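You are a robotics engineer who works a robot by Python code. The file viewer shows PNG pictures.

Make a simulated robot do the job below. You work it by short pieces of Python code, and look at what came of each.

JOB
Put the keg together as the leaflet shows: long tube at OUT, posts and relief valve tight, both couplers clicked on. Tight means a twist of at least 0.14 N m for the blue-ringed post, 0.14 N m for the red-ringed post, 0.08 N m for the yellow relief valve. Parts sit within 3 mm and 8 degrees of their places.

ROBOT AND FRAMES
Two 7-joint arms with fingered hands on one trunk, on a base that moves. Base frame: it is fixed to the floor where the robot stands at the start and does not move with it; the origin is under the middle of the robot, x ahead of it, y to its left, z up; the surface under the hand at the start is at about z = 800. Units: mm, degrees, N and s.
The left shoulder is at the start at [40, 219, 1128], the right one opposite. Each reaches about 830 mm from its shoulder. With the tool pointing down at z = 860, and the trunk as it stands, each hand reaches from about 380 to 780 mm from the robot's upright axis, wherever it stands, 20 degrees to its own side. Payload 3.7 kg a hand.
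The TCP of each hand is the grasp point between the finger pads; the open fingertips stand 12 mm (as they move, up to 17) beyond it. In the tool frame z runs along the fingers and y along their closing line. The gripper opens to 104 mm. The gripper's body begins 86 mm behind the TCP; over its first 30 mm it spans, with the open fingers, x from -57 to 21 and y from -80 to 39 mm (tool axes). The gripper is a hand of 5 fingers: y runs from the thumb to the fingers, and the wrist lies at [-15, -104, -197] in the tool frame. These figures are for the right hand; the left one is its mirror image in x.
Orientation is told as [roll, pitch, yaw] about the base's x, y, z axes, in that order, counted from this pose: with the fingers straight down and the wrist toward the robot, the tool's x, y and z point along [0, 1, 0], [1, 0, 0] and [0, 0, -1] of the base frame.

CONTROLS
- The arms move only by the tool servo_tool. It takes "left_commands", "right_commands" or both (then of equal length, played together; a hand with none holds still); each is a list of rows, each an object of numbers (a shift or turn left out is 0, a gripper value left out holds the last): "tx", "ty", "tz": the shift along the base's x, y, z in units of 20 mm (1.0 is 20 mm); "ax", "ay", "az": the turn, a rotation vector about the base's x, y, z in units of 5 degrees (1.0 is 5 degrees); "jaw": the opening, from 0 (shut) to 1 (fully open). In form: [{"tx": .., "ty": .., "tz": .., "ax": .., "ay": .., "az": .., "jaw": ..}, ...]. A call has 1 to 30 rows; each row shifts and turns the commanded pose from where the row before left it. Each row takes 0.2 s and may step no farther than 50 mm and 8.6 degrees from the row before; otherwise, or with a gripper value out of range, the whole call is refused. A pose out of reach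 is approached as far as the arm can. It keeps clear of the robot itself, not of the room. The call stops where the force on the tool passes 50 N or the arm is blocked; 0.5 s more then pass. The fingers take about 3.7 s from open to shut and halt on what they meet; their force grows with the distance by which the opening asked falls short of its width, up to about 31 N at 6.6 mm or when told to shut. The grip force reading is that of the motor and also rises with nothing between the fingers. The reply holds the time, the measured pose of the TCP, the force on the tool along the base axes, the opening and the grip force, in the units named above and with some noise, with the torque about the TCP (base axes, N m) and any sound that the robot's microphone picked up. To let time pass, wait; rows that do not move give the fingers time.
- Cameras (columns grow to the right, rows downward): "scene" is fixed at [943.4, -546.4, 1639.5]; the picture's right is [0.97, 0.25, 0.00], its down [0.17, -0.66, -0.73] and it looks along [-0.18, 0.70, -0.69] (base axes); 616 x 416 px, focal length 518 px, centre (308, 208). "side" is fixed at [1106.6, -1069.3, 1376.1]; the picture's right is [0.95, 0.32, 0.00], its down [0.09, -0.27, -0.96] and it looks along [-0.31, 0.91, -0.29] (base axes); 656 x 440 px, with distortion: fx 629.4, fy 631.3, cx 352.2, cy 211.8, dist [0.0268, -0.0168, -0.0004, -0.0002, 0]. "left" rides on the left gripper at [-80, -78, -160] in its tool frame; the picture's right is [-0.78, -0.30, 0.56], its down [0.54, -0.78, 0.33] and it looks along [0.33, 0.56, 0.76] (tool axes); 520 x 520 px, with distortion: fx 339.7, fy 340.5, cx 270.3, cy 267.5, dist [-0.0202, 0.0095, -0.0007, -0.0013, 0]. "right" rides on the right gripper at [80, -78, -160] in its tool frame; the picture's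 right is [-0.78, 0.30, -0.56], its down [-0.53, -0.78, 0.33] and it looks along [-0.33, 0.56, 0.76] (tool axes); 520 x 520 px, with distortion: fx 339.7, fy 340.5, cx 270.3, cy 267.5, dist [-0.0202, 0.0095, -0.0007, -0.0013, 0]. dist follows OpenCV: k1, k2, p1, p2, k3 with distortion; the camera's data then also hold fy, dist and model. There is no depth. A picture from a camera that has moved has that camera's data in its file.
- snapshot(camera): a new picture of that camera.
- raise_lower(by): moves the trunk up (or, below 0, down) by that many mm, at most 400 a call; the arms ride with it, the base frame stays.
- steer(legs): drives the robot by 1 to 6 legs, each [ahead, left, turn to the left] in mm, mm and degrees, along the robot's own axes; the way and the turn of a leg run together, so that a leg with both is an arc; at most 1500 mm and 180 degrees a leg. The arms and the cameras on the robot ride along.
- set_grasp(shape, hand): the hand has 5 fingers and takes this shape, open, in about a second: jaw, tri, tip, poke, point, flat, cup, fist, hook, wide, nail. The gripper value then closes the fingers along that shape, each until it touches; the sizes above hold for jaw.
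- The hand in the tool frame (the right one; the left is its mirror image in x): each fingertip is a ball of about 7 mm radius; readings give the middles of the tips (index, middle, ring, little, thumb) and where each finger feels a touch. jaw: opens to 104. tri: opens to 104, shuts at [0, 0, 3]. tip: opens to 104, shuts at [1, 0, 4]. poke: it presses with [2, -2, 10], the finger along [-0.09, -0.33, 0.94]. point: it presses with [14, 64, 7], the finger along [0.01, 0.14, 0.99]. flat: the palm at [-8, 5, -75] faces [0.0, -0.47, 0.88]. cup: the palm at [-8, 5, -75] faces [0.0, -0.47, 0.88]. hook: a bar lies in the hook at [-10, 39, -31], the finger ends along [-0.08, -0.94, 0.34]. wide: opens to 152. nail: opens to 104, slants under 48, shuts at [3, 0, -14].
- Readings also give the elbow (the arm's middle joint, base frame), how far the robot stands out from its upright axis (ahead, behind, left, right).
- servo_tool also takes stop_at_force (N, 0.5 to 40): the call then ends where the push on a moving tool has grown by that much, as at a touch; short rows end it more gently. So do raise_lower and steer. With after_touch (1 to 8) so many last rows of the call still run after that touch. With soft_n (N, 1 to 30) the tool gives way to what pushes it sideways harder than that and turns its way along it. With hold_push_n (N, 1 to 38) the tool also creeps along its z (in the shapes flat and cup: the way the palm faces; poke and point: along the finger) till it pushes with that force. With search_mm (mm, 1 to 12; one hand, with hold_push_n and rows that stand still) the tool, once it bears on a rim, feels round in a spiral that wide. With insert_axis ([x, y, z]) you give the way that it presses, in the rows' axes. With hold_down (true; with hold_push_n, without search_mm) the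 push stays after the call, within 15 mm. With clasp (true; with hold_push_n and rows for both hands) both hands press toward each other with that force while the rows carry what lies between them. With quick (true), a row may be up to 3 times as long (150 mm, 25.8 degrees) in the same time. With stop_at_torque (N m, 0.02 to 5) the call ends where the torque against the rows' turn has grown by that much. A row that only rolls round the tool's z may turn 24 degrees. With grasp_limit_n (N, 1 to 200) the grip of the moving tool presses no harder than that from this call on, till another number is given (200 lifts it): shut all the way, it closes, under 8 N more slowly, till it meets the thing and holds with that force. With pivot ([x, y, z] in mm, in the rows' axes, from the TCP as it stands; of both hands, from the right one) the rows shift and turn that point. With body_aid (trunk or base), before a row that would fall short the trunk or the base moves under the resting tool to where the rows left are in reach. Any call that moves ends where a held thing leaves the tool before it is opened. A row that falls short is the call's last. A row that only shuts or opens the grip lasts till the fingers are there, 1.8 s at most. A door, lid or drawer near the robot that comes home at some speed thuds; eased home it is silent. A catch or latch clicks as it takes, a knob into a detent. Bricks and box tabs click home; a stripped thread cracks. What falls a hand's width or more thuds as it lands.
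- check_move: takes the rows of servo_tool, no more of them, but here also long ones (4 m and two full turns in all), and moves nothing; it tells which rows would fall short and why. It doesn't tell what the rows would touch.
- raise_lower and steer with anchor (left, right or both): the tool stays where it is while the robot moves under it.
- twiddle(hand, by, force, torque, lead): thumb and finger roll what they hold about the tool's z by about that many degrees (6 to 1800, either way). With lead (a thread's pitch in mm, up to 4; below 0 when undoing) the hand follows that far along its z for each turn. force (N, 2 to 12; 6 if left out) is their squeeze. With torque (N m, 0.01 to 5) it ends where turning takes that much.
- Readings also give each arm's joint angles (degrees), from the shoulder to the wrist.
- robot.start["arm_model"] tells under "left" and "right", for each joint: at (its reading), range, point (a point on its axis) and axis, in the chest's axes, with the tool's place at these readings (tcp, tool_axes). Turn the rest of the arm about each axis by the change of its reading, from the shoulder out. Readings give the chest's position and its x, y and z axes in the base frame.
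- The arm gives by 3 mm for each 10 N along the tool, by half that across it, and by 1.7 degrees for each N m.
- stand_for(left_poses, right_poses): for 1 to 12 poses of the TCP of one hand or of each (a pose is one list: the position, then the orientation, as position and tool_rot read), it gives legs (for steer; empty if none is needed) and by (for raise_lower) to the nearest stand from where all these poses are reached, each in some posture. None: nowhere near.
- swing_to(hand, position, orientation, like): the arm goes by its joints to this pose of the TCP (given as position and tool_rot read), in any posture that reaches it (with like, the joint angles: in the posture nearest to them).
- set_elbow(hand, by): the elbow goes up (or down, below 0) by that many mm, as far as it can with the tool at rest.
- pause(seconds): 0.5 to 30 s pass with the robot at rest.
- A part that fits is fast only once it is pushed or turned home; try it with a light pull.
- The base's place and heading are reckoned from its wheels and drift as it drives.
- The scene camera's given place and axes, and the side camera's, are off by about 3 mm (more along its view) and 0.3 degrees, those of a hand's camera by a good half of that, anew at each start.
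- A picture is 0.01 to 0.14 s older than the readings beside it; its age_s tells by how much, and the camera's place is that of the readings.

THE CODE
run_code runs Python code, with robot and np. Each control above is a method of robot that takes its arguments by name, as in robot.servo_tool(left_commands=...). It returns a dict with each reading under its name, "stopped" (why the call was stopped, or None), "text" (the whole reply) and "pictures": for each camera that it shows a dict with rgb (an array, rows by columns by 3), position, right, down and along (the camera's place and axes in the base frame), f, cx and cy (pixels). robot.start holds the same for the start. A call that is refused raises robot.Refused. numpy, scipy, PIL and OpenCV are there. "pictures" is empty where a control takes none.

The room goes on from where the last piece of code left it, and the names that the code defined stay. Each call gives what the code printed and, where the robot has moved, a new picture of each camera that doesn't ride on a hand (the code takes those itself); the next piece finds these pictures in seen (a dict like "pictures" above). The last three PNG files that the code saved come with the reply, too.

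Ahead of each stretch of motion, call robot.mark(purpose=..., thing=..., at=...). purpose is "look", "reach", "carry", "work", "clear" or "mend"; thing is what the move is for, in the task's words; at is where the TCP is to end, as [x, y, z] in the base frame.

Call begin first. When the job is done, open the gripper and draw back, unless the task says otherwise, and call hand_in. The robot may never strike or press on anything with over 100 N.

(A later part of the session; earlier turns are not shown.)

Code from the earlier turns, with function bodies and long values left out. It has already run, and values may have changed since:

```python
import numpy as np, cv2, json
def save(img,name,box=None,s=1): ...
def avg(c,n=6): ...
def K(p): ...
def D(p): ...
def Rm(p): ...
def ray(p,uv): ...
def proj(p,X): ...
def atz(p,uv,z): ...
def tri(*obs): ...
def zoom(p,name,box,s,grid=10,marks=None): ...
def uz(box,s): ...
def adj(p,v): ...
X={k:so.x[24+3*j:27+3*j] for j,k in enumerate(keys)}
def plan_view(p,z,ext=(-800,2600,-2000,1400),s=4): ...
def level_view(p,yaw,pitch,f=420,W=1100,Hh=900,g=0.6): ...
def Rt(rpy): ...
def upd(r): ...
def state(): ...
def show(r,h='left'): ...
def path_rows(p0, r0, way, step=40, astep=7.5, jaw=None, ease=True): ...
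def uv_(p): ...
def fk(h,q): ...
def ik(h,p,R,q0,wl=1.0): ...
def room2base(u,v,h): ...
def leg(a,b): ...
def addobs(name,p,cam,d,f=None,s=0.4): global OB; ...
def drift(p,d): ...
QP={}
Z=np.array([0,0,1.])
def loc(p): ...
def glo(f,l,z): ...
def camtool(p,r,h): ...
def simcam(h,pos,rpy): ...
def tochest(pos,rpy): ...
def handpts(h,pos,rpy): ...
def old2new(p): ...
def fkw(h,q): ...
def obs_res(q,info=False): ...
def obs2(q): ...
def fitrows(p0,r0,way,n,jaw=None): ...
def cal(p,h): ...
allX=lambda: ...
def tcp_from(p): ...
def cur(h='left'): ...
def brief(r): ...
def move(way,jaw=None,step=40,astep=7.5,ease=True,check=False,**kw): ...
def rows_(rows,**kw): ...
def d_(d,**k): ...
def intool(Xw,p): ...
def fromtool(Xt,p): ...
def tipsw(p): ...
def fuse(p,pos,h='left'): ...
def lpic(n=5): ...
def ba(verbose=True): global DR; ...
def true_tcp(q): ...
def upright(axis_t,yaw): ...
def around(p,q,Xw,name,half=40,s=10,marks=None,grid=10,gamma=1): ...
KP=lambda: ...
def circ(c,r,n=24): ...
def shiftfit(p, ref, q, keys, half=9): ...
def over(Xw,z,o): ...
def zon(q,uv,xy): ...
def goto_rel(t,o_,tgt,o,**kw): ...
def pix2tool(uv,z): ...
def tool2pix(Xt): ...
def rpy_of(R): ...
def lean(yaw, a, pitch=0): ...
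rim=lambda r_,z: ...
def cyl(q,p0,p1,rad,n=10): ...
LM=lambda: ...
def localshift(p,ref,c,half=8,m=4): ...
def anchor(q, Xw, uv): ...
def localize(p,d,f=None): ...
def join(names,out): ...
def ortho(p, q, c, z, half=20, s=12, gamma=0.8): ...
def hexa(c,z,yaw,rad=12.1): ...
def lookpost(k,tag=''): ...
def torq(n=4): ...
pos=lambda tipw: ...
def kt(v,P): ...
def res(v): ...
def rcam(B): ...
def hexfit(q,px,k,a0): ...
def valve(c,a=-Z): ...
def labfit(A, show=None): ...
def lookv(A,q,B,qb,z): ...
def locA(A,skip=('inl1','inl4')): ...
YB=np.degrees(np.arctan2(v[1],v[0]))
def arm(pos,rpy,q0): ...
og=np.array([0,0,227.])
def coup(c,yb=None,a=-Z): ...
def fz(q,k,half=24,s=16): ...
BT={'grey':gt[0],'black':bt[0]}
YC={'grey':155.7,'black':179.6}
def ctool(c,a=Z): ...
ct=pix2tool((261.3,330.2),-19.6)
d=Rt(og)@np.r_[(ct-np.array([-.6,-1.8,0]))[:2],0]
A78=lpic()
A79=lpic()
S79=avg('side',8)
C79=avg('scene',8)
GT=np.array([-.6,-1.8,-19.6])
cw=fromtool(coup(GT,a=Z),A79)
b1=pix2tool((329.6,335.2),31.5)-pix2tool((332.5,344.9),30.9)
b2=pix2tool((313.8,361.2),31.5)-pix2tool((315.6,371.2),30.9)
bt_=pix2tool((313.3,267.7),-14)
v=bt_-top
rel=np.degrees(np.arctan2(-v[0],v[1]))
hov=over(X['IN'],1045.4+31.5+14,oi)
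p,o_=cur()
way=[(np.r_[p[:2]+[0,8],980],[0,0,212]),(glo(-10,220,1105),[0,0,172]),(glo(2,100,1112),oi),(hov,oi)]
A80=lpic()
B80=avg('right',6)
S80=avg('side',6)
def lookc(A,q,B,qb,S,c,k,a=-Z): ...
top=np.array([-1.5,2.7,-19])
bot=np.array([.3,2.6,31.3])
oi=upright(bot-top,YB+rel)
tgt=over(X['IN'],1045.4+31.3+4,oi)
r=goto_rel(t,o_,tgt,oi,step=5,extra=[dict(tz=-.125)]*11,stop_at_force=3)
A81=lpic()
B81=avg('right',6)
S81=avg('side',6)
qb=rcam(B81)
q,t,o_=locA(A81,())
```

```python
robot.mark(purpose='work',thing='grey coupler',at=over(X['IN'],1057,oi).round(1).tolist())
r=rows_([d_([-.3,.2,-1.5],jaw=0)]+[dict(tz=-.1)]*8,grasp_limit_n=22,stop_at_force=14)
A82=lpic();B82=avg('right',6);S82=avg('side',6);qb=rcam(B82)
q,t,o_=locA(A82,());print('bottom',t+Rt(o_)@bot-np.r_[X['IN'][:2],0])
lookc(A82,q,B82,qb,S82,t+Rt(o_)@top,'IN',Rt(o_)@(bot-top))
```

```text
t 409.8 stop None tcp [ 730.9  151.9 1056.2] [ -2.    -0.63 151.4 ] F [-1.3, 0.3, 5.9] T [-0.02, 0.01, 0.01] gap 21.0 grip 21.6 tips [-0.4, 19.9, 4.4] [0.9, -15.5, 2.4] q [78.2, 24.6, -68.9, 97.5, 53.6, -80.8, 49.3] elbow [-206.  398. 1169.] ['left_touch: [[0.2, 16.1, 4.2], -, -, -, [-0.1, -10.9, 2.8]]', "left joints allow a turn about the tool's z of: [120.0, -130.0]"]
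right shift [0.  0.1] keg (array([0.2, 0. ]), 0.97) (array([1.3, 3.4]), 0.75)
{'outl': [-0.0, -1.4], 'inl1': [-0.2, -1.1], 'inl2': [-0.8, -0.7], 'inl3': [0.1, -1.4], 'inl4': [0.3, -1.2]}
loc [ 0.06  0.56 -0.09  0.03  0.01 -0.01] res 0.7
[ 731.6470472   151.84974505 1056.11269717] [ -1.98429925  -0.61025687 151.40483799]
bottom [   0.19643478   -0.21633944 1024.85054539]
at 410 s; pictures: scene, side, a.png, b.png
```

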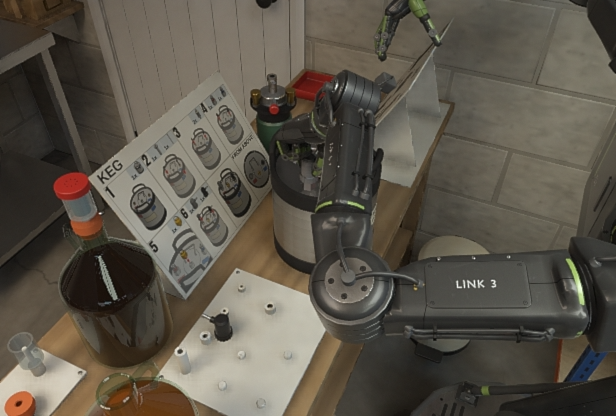

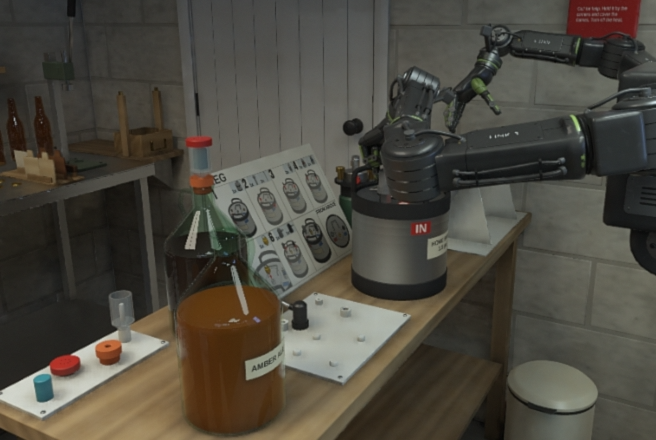

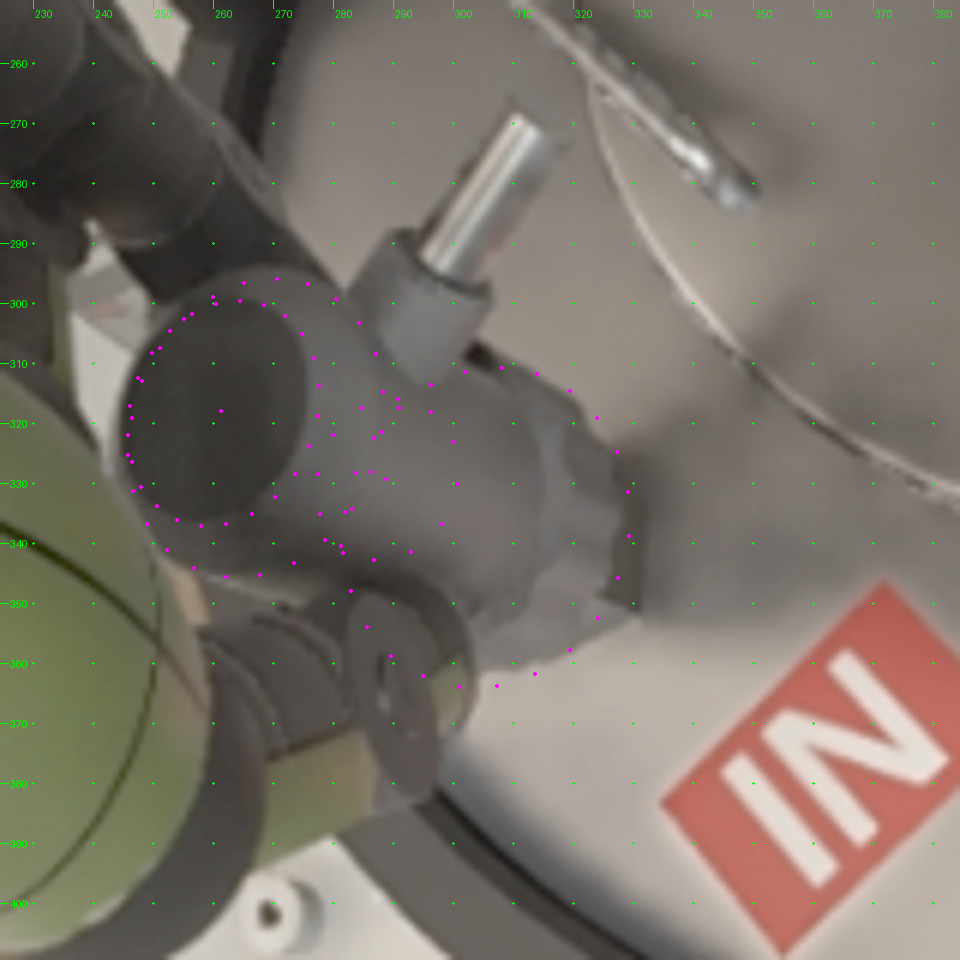

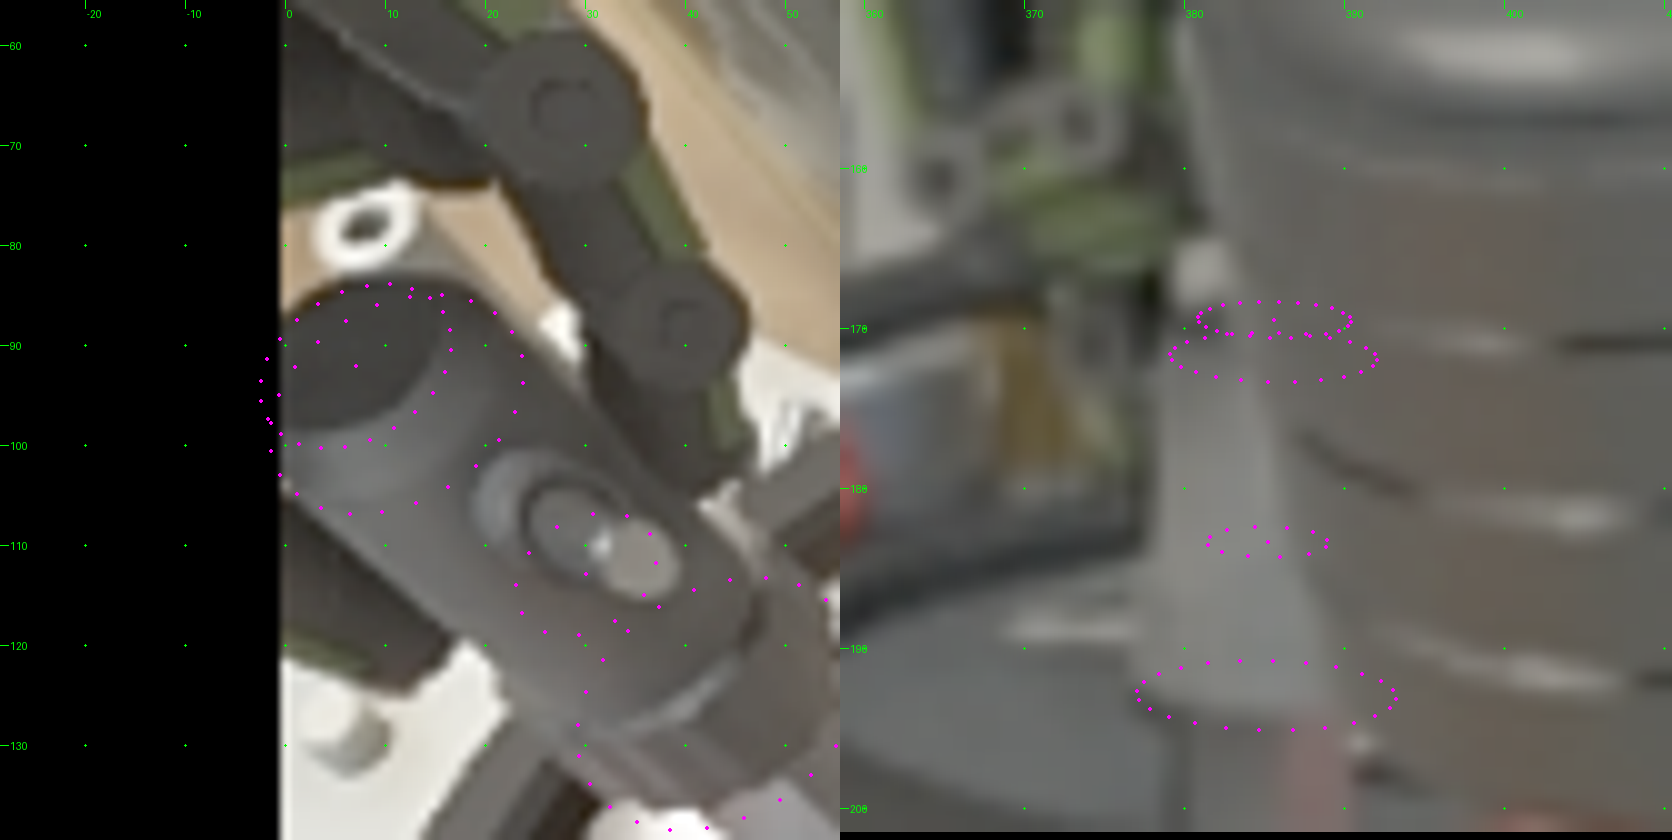

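```python
r=rows_([dict(tz=-.06)]*6,stop_at_force=16)
print([l for l in r['text'].split('\n') if 'sound' in l or 'click' in l],[k for k in r if 'sound' in k])
A83=lpic();B83=avg('right',6);S83=avg('side',6);qb=rcam(B83)
q,t,o_=locA(A83,());print('bottom',t+Rt(o_)@bot-np.r_[X['IN'][:2],0])
def lookc(A,q,B,qb,S,c,k,a=-Z,dz=8):
    cw=coup(c,a=a);pt=np.r_[X[k][:2],1045.3];ex=[pt]+circ(pt,8,12)
    zoom((255*(A['rgb']/255.)**.55).astype(np.uint8),'a.png',(225,250,385,410),6,marks=proj(q,cw+ex))
    around(B,qb,pt+dz*Z,'t1.png',42,10,cw+ex,gamma=.55);around(S,QP['side0'],pt+dz*Z,'t2.png',26,16,cw+ex,gamma=.55);join(['t1.png','t2.png'],'b.png')
lookc(A83,q,B83,qb,S83,np.r_[X['IN'][:2],1075],'IN')
```

```text
t 411.4 stop None tcp [ 731.4  151.8 1055.7] [ -2.02  -1.01 151.39] F [-2.9, -1.0, 12.4] T [-0.01, 0.01, 0.05] gap 21.3 grip 21.8 tips [-0.4, 19.9, 4.4] [0.9, -15.5, 2.4] q [77.9, 24.6, -69.0, 97.5, 53.0, -80.4, 49.5] elbow [-204.  395. 1169.] ['left_touch: [[-0.1, 15.8, 4.6], -, -, -, [0.7, -11.8, 2.9]]', "left joints allow a turn about the tool's z of: [120.0, -130.0]", 'heard: snap']
[] []
right shift [0.3 0. ] keg (array([ 0.5, -0.1]), 0.97) (array([3.9, 1.3]), 0.75)
{'outl': [-0.6, -0.9], 'inl1': [-1.0, -0.4], 'inl2': [-1.7, 0.2], 'inl3': [-1.1, -0.4], 'inl4': [-0.8, -0.7]}
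loc [ 0.68  0.25  0.3   0.02 -0.01  0.01] res 0.7
[ 731.4079067   152.24192166 1054.73477939] [ -2.02363373  -0.99693678 151.40515519]
bottom [  -0.21761608    0.29562875 1023.49368013]
at 411 s; pictures: scene, side, a.png, b.png
```

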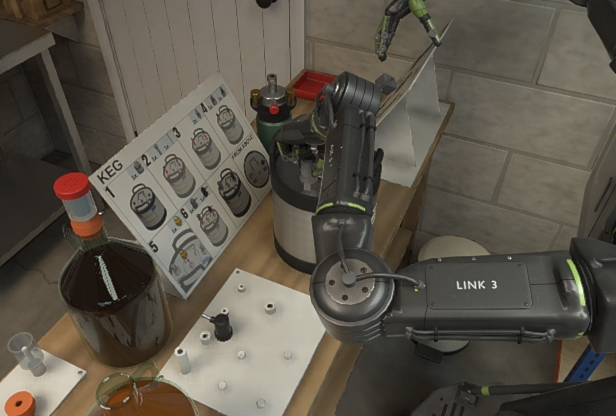

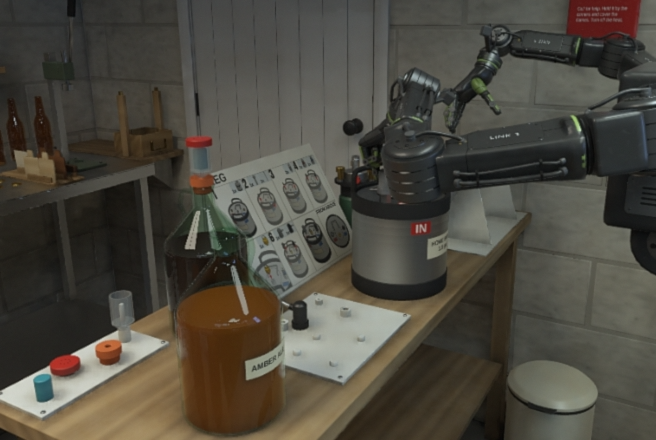

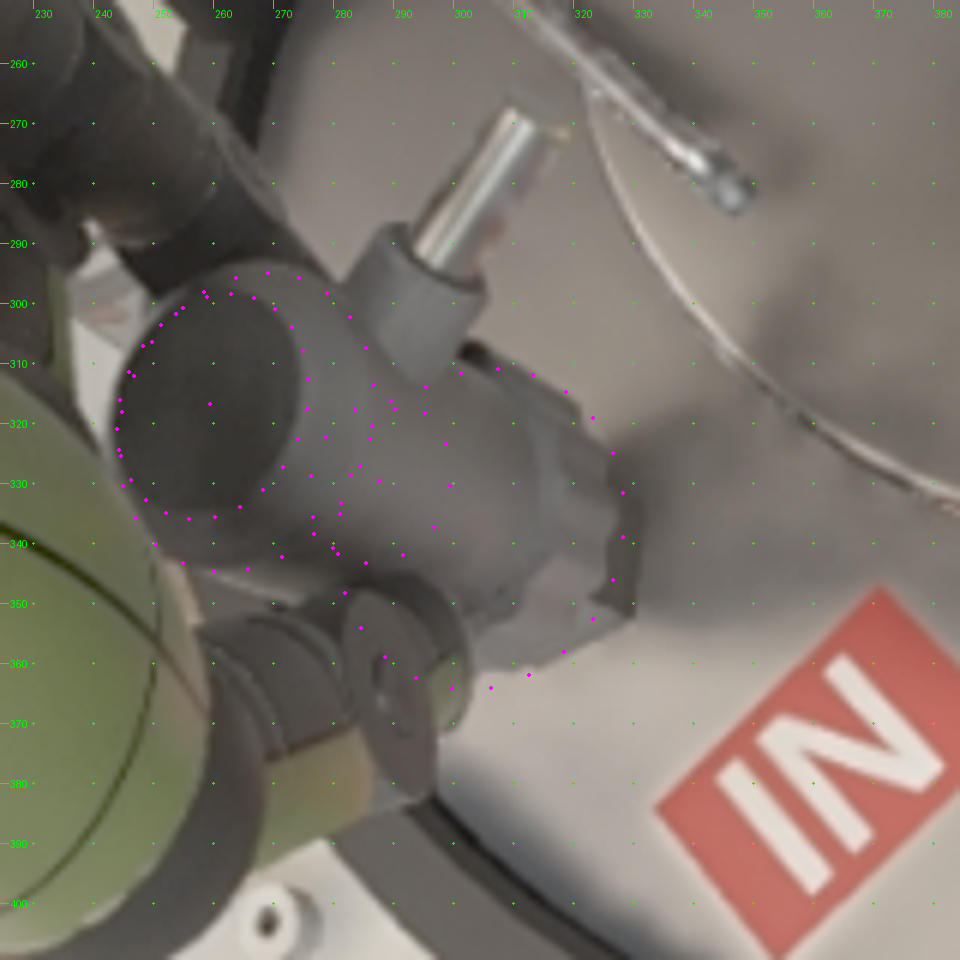

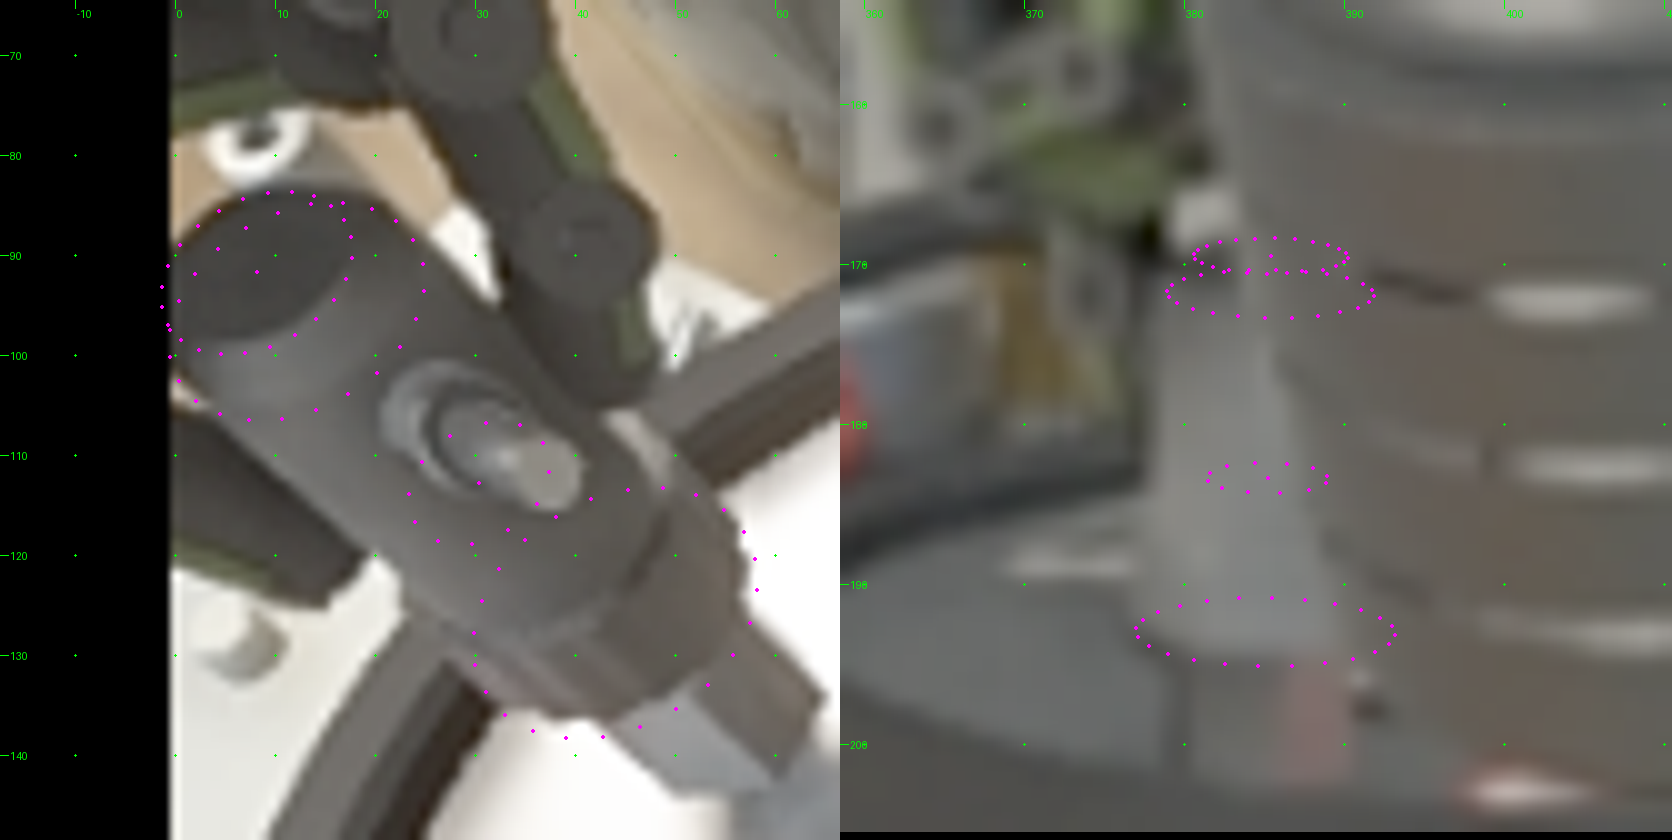

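```python
def pulltest():
    r=rows_([dict(tz=.1),dict(tz=.1),dict(tz=.075)])
    fz_=r['left_ft_force'][2]
    if fz_>-3.5:
        r=rows_([dict(tz=.05)]*int(np.clip((fz_+5)*.75,2,9))+[{},{}],stop_at_force=float(max(fz_+4.5,2)))
    return r
r=pulltest()
A84=lpic();B84=avg('right',6);S84=avg('side',6);qb=rcam(B84)
q,t,o_=locA(A84,())
lookc(A84,q,B84,qb,S84,np.r_[X['IN'][:2],1075.5],'IN')
```

```text
t 412.2 stop None tcp [ 730.4  152.1 1055.2] [ -2.05  -0.62 151.32] F [-1.6, 1.1, 6.0] T [-0.01, 0.05, -0.01] gap 21.3 grip 22.2 tips [-0.4, 19.9, 4.4] [0.9, -15.5, 2.4] q [78.1, 24.5, -68.9, 97.2, 53.5, -80.7, 49.1] elbow [-204.  397. 1169.] ['left_touch: [[-0.5, 16.1, 4.2], -, -, -, [-0.6, -11.0, 3.4]]', "left joints allow a turn about the tool's z of: [120.0, -130.0]"]
t 414.4 stop None tcp [ 731.5  151.2 1056.5] [ -1.92  -0.2  151.34] F [-4.7, 2.9, -5.5] T [0.03, 0.03, -0.03] gap 21.1 grip 21.8 tips [-0.4, 19.9, 4.4] [0.9, -15.5, 2.4] q [78.3, 24.6, -68.7, 97.6, 53.8, -81.4, 49.3] elbow [-203.  399. 1172.] ['left_mean force: [-4.7, 2.52, -5.97]', 'left_touch: [[0.3, 15.6, 3.9], -, -, -, [-0.1, -10.8, 2.5]]', "left joints allow a turn about the tool's z of: [120.0, -130.0]"]
right shift [-0.3  0.1] keg (array([-0.6,  0.5]), 0.98) (array([2.1, 2.1]), 0.73)
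{'outl': [-1.2, -0.6], 'inl1': [-1.0, -0.3], 'inl2': [-1.9, -0.0], 'inl3': [-0.9, -0.8], 'inl4': [-1.0, -0.8]}
loc [ 0.59  0.19 -0.22  0.02 -0.01  0.  ] res 0.7
[ 731.09813795  151.87973504 1055.85567736] [ -1.92831711  -0.18438989 151.34511879]
at 414 s; pictures: scene, side, a.png, b.png
```

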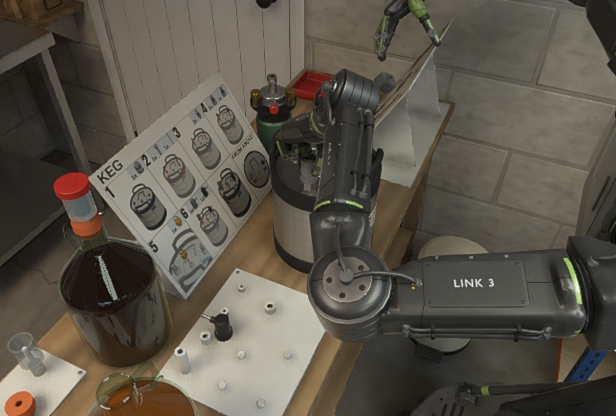

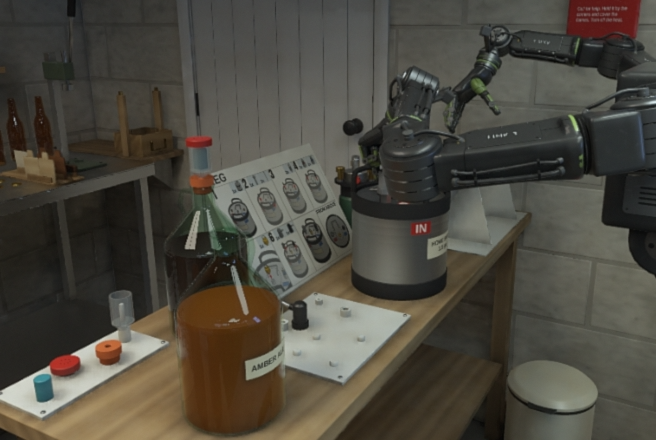

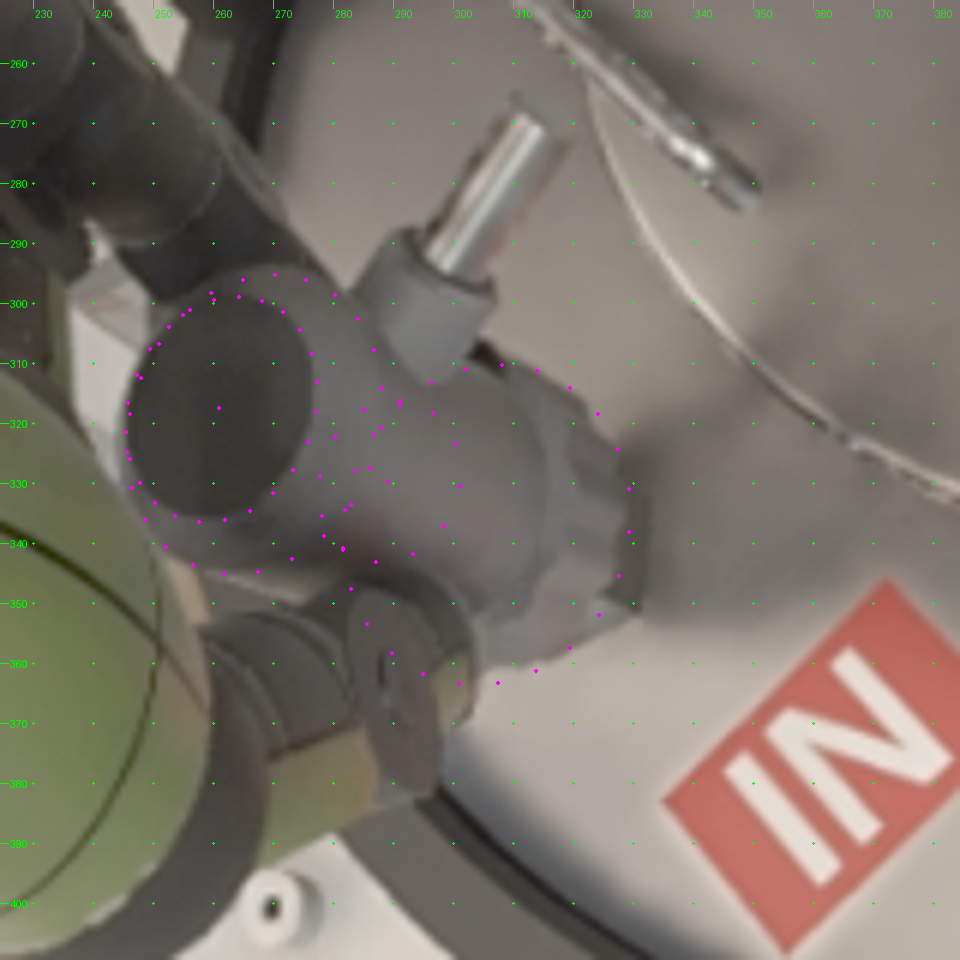

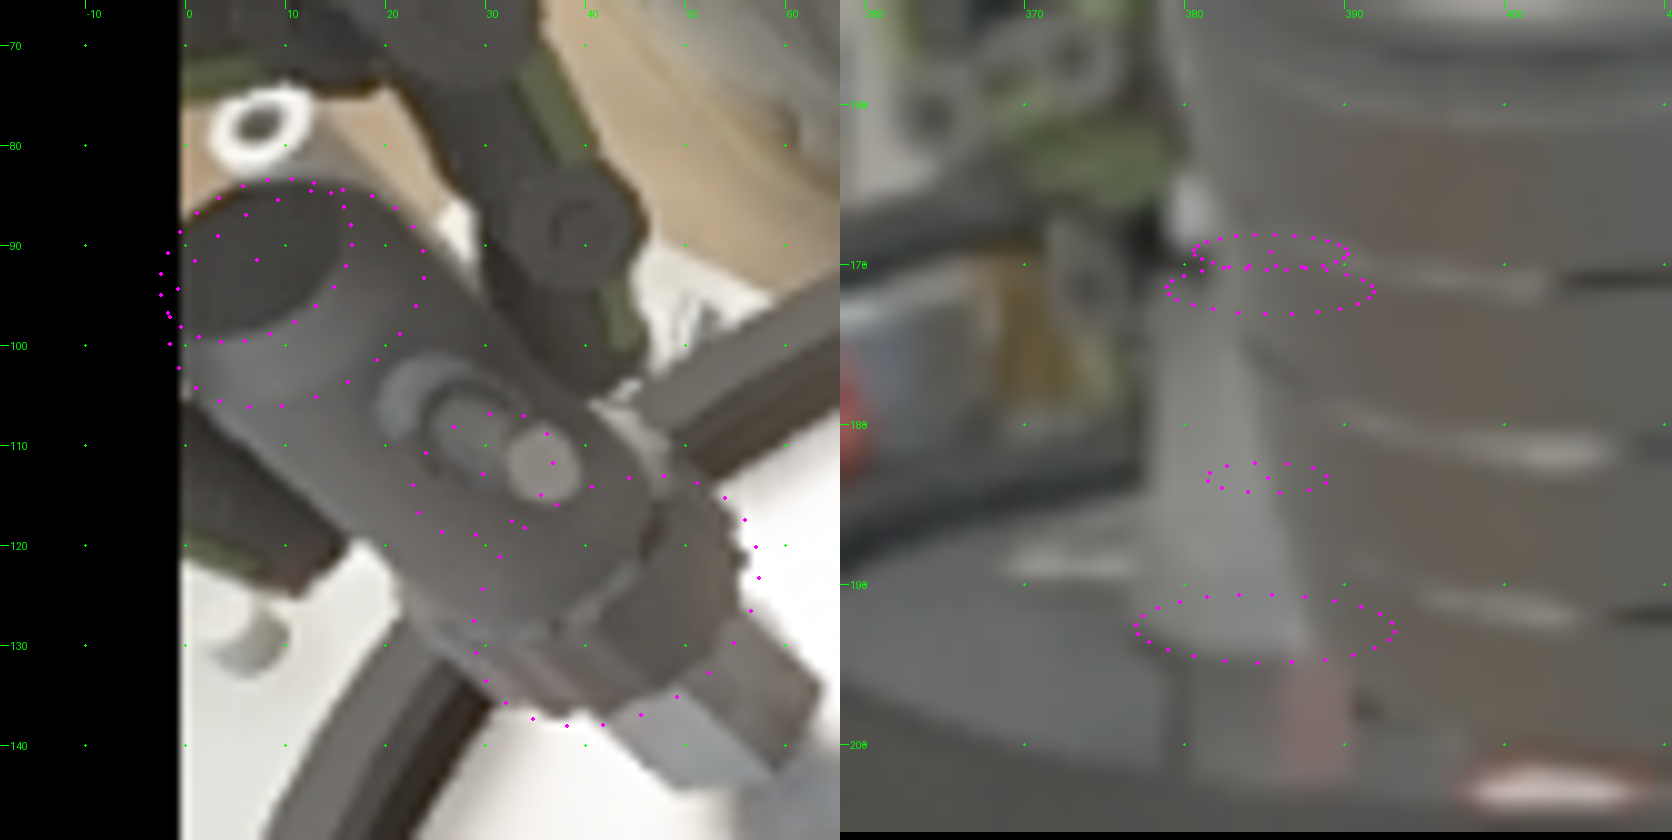

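```python
p,o_=cur()
robot.mark(purpose='clear',thing='grey coupler',at=np.r_[p[:2],1100].round(1).tolist())
r=rows_([d_([-1.5,1,-2],jaw=.40)])
ob_=np.array([0,0,YC['black']+65])
robot.mark(purpose='reach',thing='black coupler',at=np.r_[X['black'][:2],839.5].round(1).tolist())
p,o_=cur()
way=[(np.r_[p[:2],1102],[0,0,153]),(glo(25,190,1100),[0,0,185]),(glo(60,305,1010),[0,0,228]),(np.r_[X['black'][:2],886],ob_)]
r=move(way,jaw=.43,check=True)
A85=lpic();qa=cal(A85,'left')
zoom(A85,'a.png',(0,0,520,520),2,grid=0,marks=proj(qa,[X[k] for k in ['s1','s2','s3','s4','c1','c2','c3','c4','k1','k2','k3','k4','holder','black']]+[BT['black']]))
fk_=around(A85,qa,X['black']-20*Z,'b.png',55,9,coup(X['black'])+[BT['black']],gamma=.55)
ks=['k1','k2','k3','k4','holder'];ks=[k for k in ks if np.all((proj(qa,X[k])>8)&(proj(qa,X[k])<512))];print(ks);fs={}
for i,k in enumerate(ks): fs[k]=around(A85,qa,X[k],f't{i}.png',16,10,[X[k]],grid=0)
join([f't{i}.png' for i in range(len(ks))],'c.png')
```

```text
t 415.8 stop None tcp [ 731.   152.7 1059.1] [ -2.    -0.3  151.43] F [-0.2, 0.0, -0.4] T [0.04, 0.01, 0.02] gap 41.8 grip 0.0 tips [0.2, 27.5, 4.2] [-0.2, -29.1, 3.4] q [78.3, 24.4, -68.6, 97.1, 53.8, -81.2, 49.0] elbow [-202.  395. 1173.] ["left joints allow a turn about the tool's z of: [120.0, -130.0]"]
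aim [634.2 -73.7 886. ] 16 t 419.5 stop None tcp [633.5 -75.2 885. ] [   0.02   -0.35 -115.78] F [0.8, -0.6, -0.1] T [0.03, -0.01, -0.02] gap 43.6 grip 0.0 tips [-0.1, 28.7, 4.1] [-0.5, -30.2, 3.0] q [66.3, 23.9, -73.0, 64.6, 32.7, -100.3, 109.9] elbow [-221.  395. 1108.] ["left joints allow a turn about the tool's z of: [160.0, -40.0]"]
['k1', 'k2', 'k3', 'k4', 'holder']
at 419 s; pictures: scene, side, a.png, b.png, c.png
```

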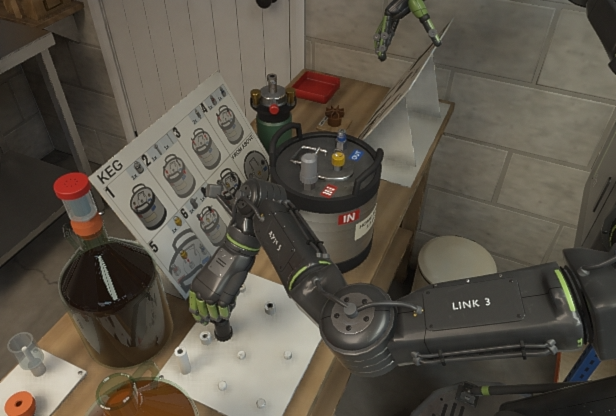

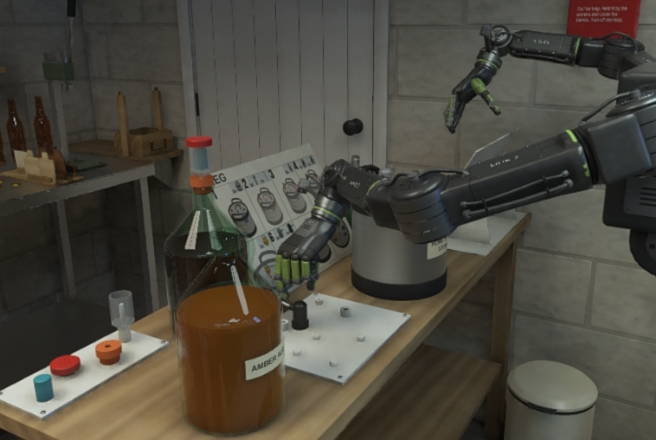

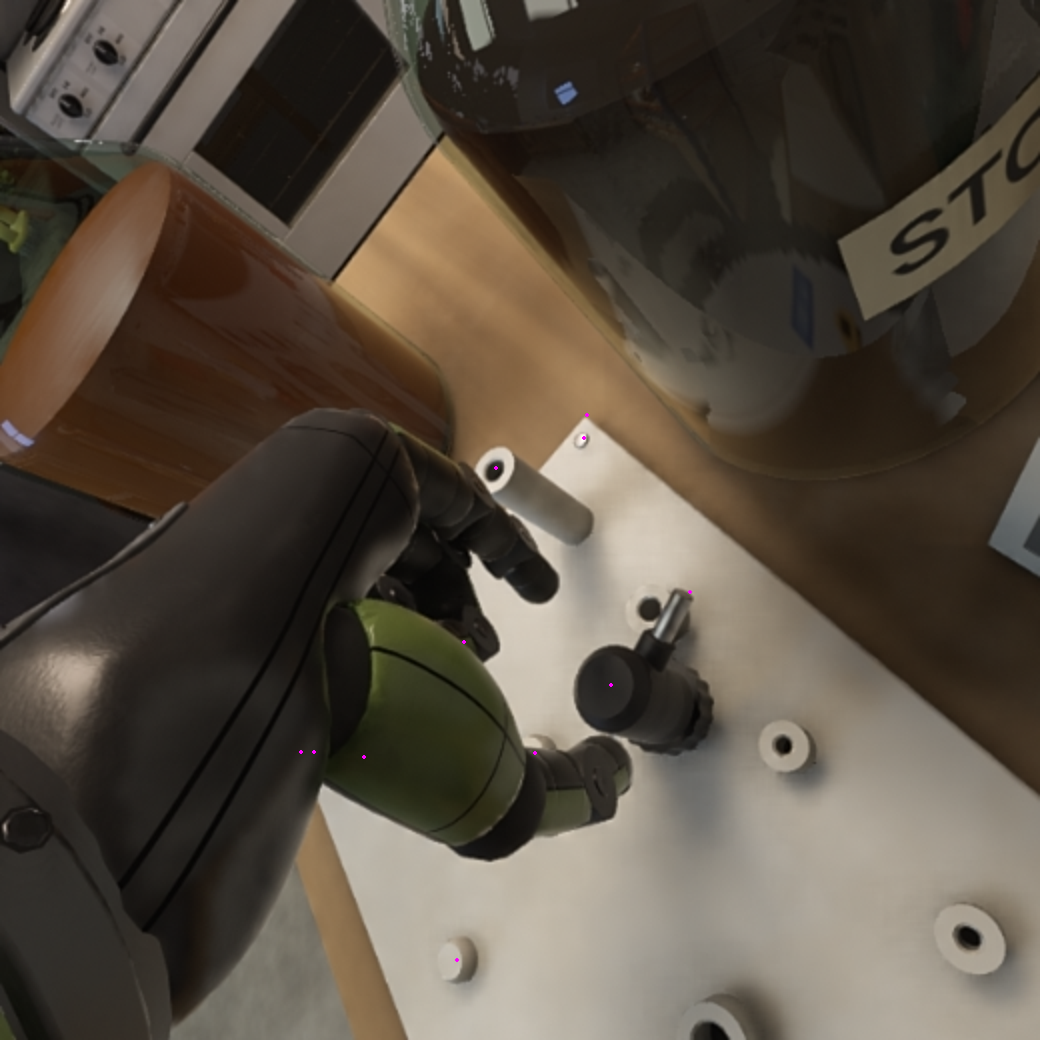

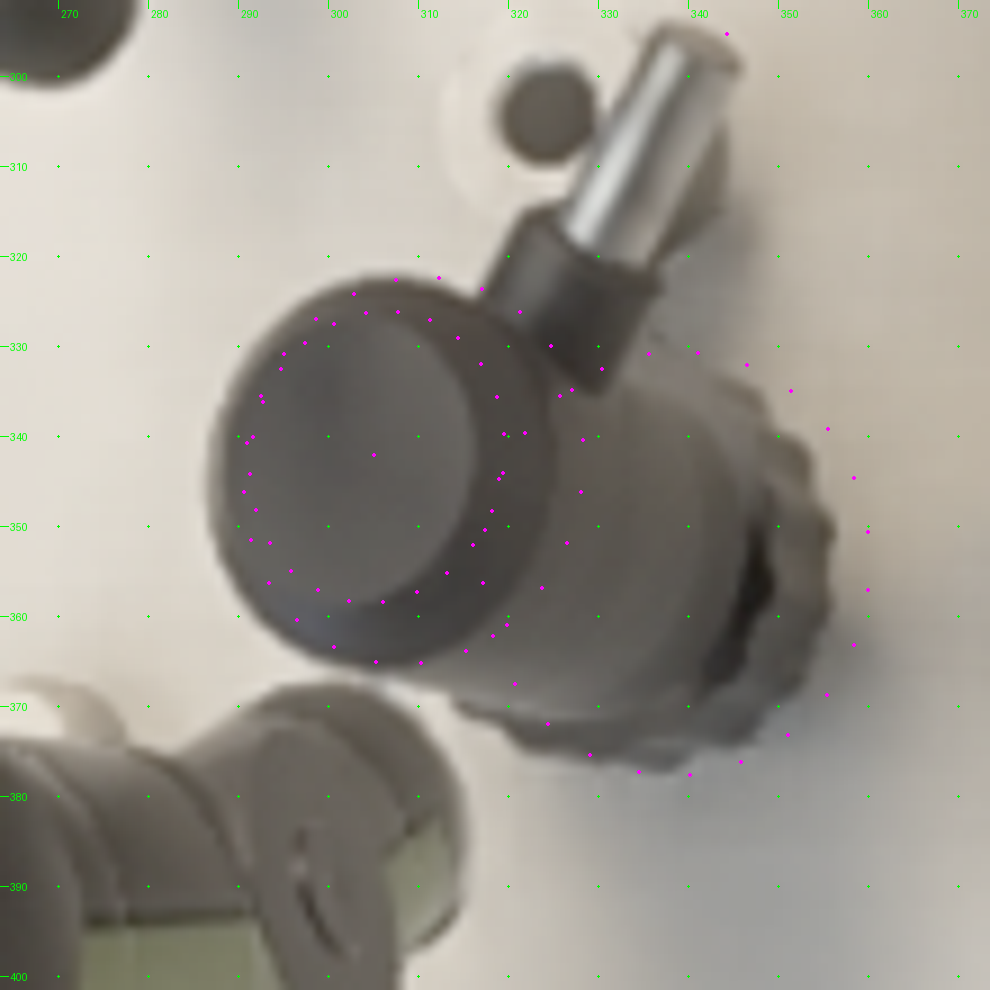

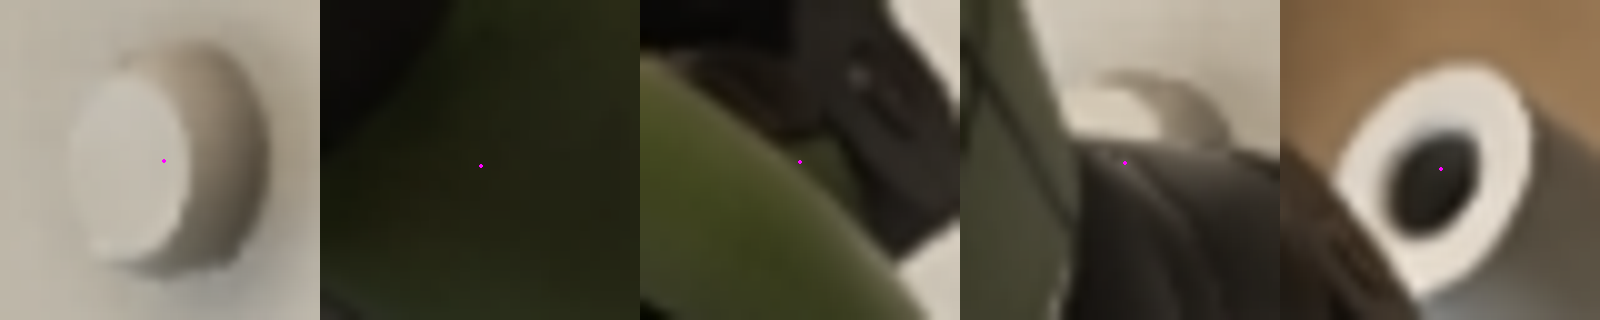

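```python
q85=localize(A85,{'black':fk_(350,458),'k1':fs['k1'](128,167),'holder':fs['holder'](152,181)});t,o_=true_tcp(q85);print(t,o_,cur()[0])
tgt=np.r_[(X['black']-Rt(ob_)@np.array([-.6,-.3,0]))[:2],839.5];print(tgt-t)
r=goto_rel(t,o_,tgt,ob_,step=8,stop_at_force=3)
A86=lpic();qa=cal(A86,'left')
GT=np.array([-.6,-.3,-18])
zoom((255*(A86['rgb']/255.)**.5).astype(np.uint8),'a.png',(215,250,365,420),7,marks=ctool(GT))
print(intool(X['black'],A86))
S86=avg('side',6);around(S86,QP['side0'],X['black']-15*Z,'b.png',32,12,gamma=.6)
```

```text
loc [ 1.29 -0.34 -0.22 -0.04 -0.05  0.11] res 1.2
[632.23323782 -74.60144513 884.91862859] [  -0.09201515   -0.3899136  -115.73878797] [633.52797169 -75.23078817 885.00213308]
[  2.38008282   0.37308347 -45.41862859]
t 421.9 stop None tcp [635.  -74.7 838.3] [  -0.04    0.35 -115.46] F [-0.3, 0.1, 0.4] T [-0.01, 0.03, 0.0] gap 43.6 grip 0.0 tips [-0.1, 28.7, 4.1] [-0.5, -30.2, 3.0] q [62.4, 21.9, -73.2, 59.6, 30.7, -95.0, 111.0] elbow [-227.  385. 1089.] ["left joints allow a turn about the tool's z of: [100.0, -30.0]"]
[ -0.94368562  -0.65864535 -18.20892049]
at 422 s; pictures: scene, side, a.png, b.png
```

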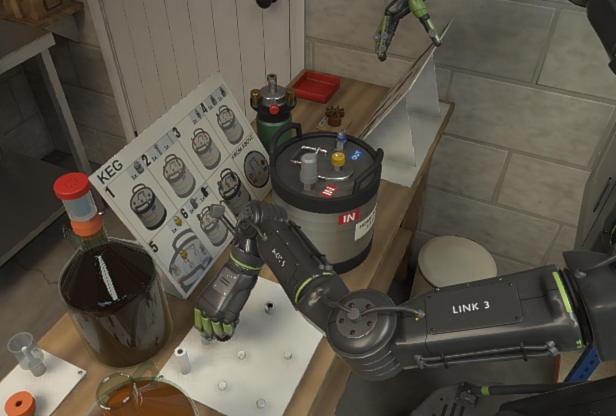

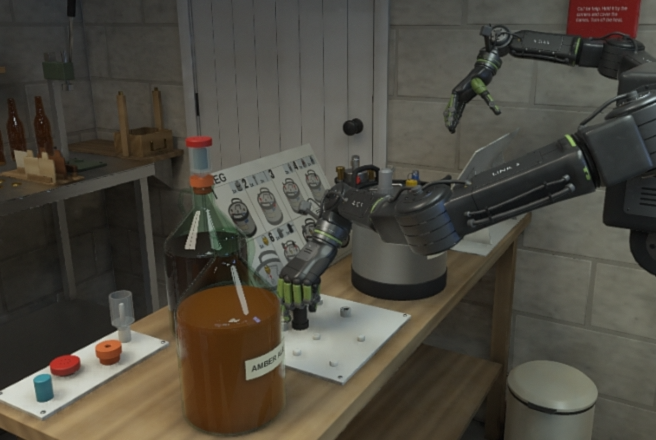

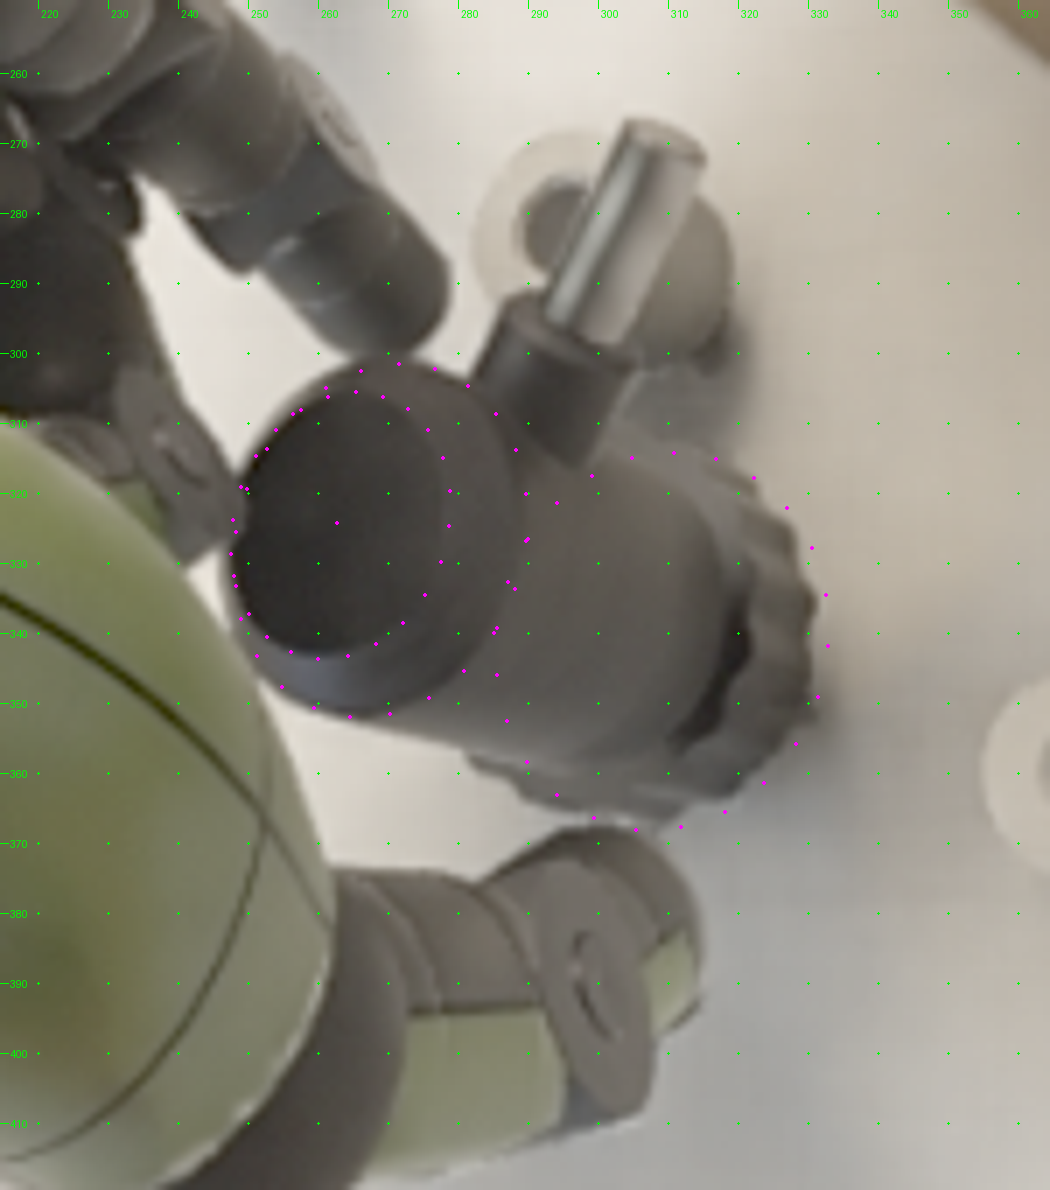

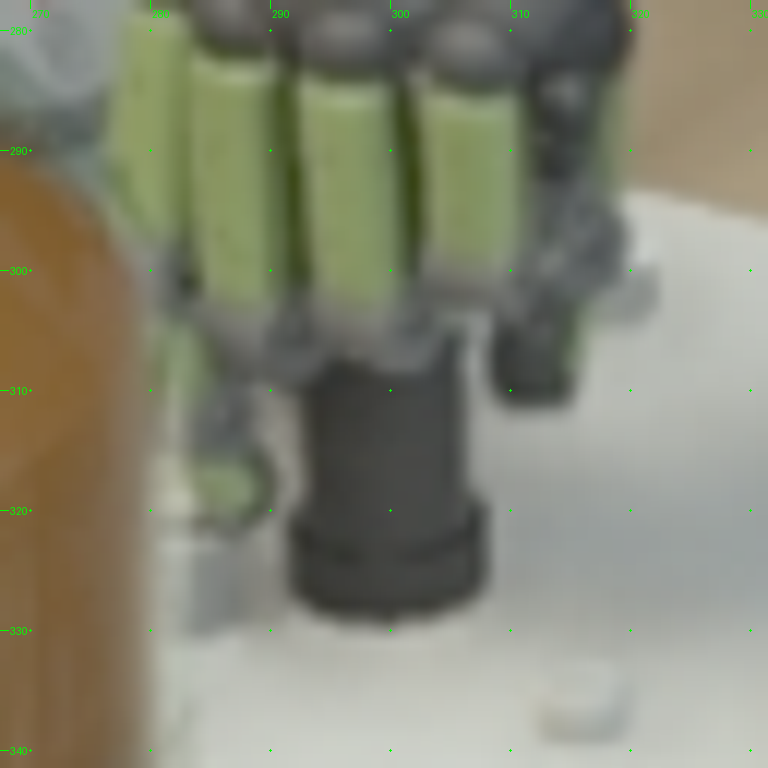

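```python
r=rows_([dict(jaw=.33),dict(jaw=0),{},{}],grasp_limit_n=12)
A87=lpic()
assert 16<r['left_finger_gap']<29
robot.mark(purpose='carry',thing='black coupler',at=np.r_[X['OUT'][:2],1057].round(1).tolist())
r=rows_([dict(tz=.2),dict(tz=.4),dict(tz=.6),dict(tz=.6)])
A88=lpic();S88=avg('side',8);C88=avg('scene',8)
zoom((255*(A87['rgb']/255.)**.5).astype(np.uint8),'t1.png',(235,258,345,378),7,marks=ctool(GT));zoom((255*(A88['rgb']/255.)**.5).astype(np.uint8),'t2.png',(235,258,345,378),7,marks=ctool(GT));join(['t1.png','t2.png'],'a.png')
cw=fromtool(coup(GT,a=Z),A88)
around(S88,QP['side0'],cw[-1]-25*Z,'t1.png',26,14,cw,gamma=.7);around(C88,QP['scene0'],cw[-1]-25*Z,'t2.png',26,14,cw,gamma=.7);join(['t1.png','t2.png'],'b.png')
```

```text
t 424.2 stop None tcp [635.  -74.6 838.4] [  -0.04    0.34 -115.45] F [-0.5, 0.0, 0.9] T [0.0, 0.0, -0.02] gap 23.2 grip 11.6 tips [-0.5, 18.8, 3.5] [-0.1, -18.9, 3.0] q [62.4, 21.9, -73.2, 59.7, 30.7, -95.0, 111.1] elbow [-227.  385. 1089.] ['left_mean force: [-0.08, 0.31, -0.03]', 'left_touch: [[0.0, 13.8, 3.6], -, -, -, [0.4, -13.9, 3.4]]', "left joints allow a turn about the tool's z of: [100.0, -30.0]"]
t 425.5 stop None tcp [637.2 -75.6 876.6] [  -0.02    0.23 -115.44] F [0.6, -0.1, -0.2] T [0.05, -0.01, -0.02] gap 23.3 grip 11.5 tips [-0.5, 18.8, 3.5] [-0.1, -18.9, 3.0] q [65.3, 24.0, -73.2, 64.3, 32.9, -99.3, 110.8] elbow [-220.  394. 1106.] ['left_touch: [[-0.3, 13.9, 3.6], -, -, -, [0.5, -14.3, 2.9]]', "left joints allow a turn about the tool's z of: [160.0, -40.0]"]
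at 425 s; pictures: scene, side, a.png, b.png
```

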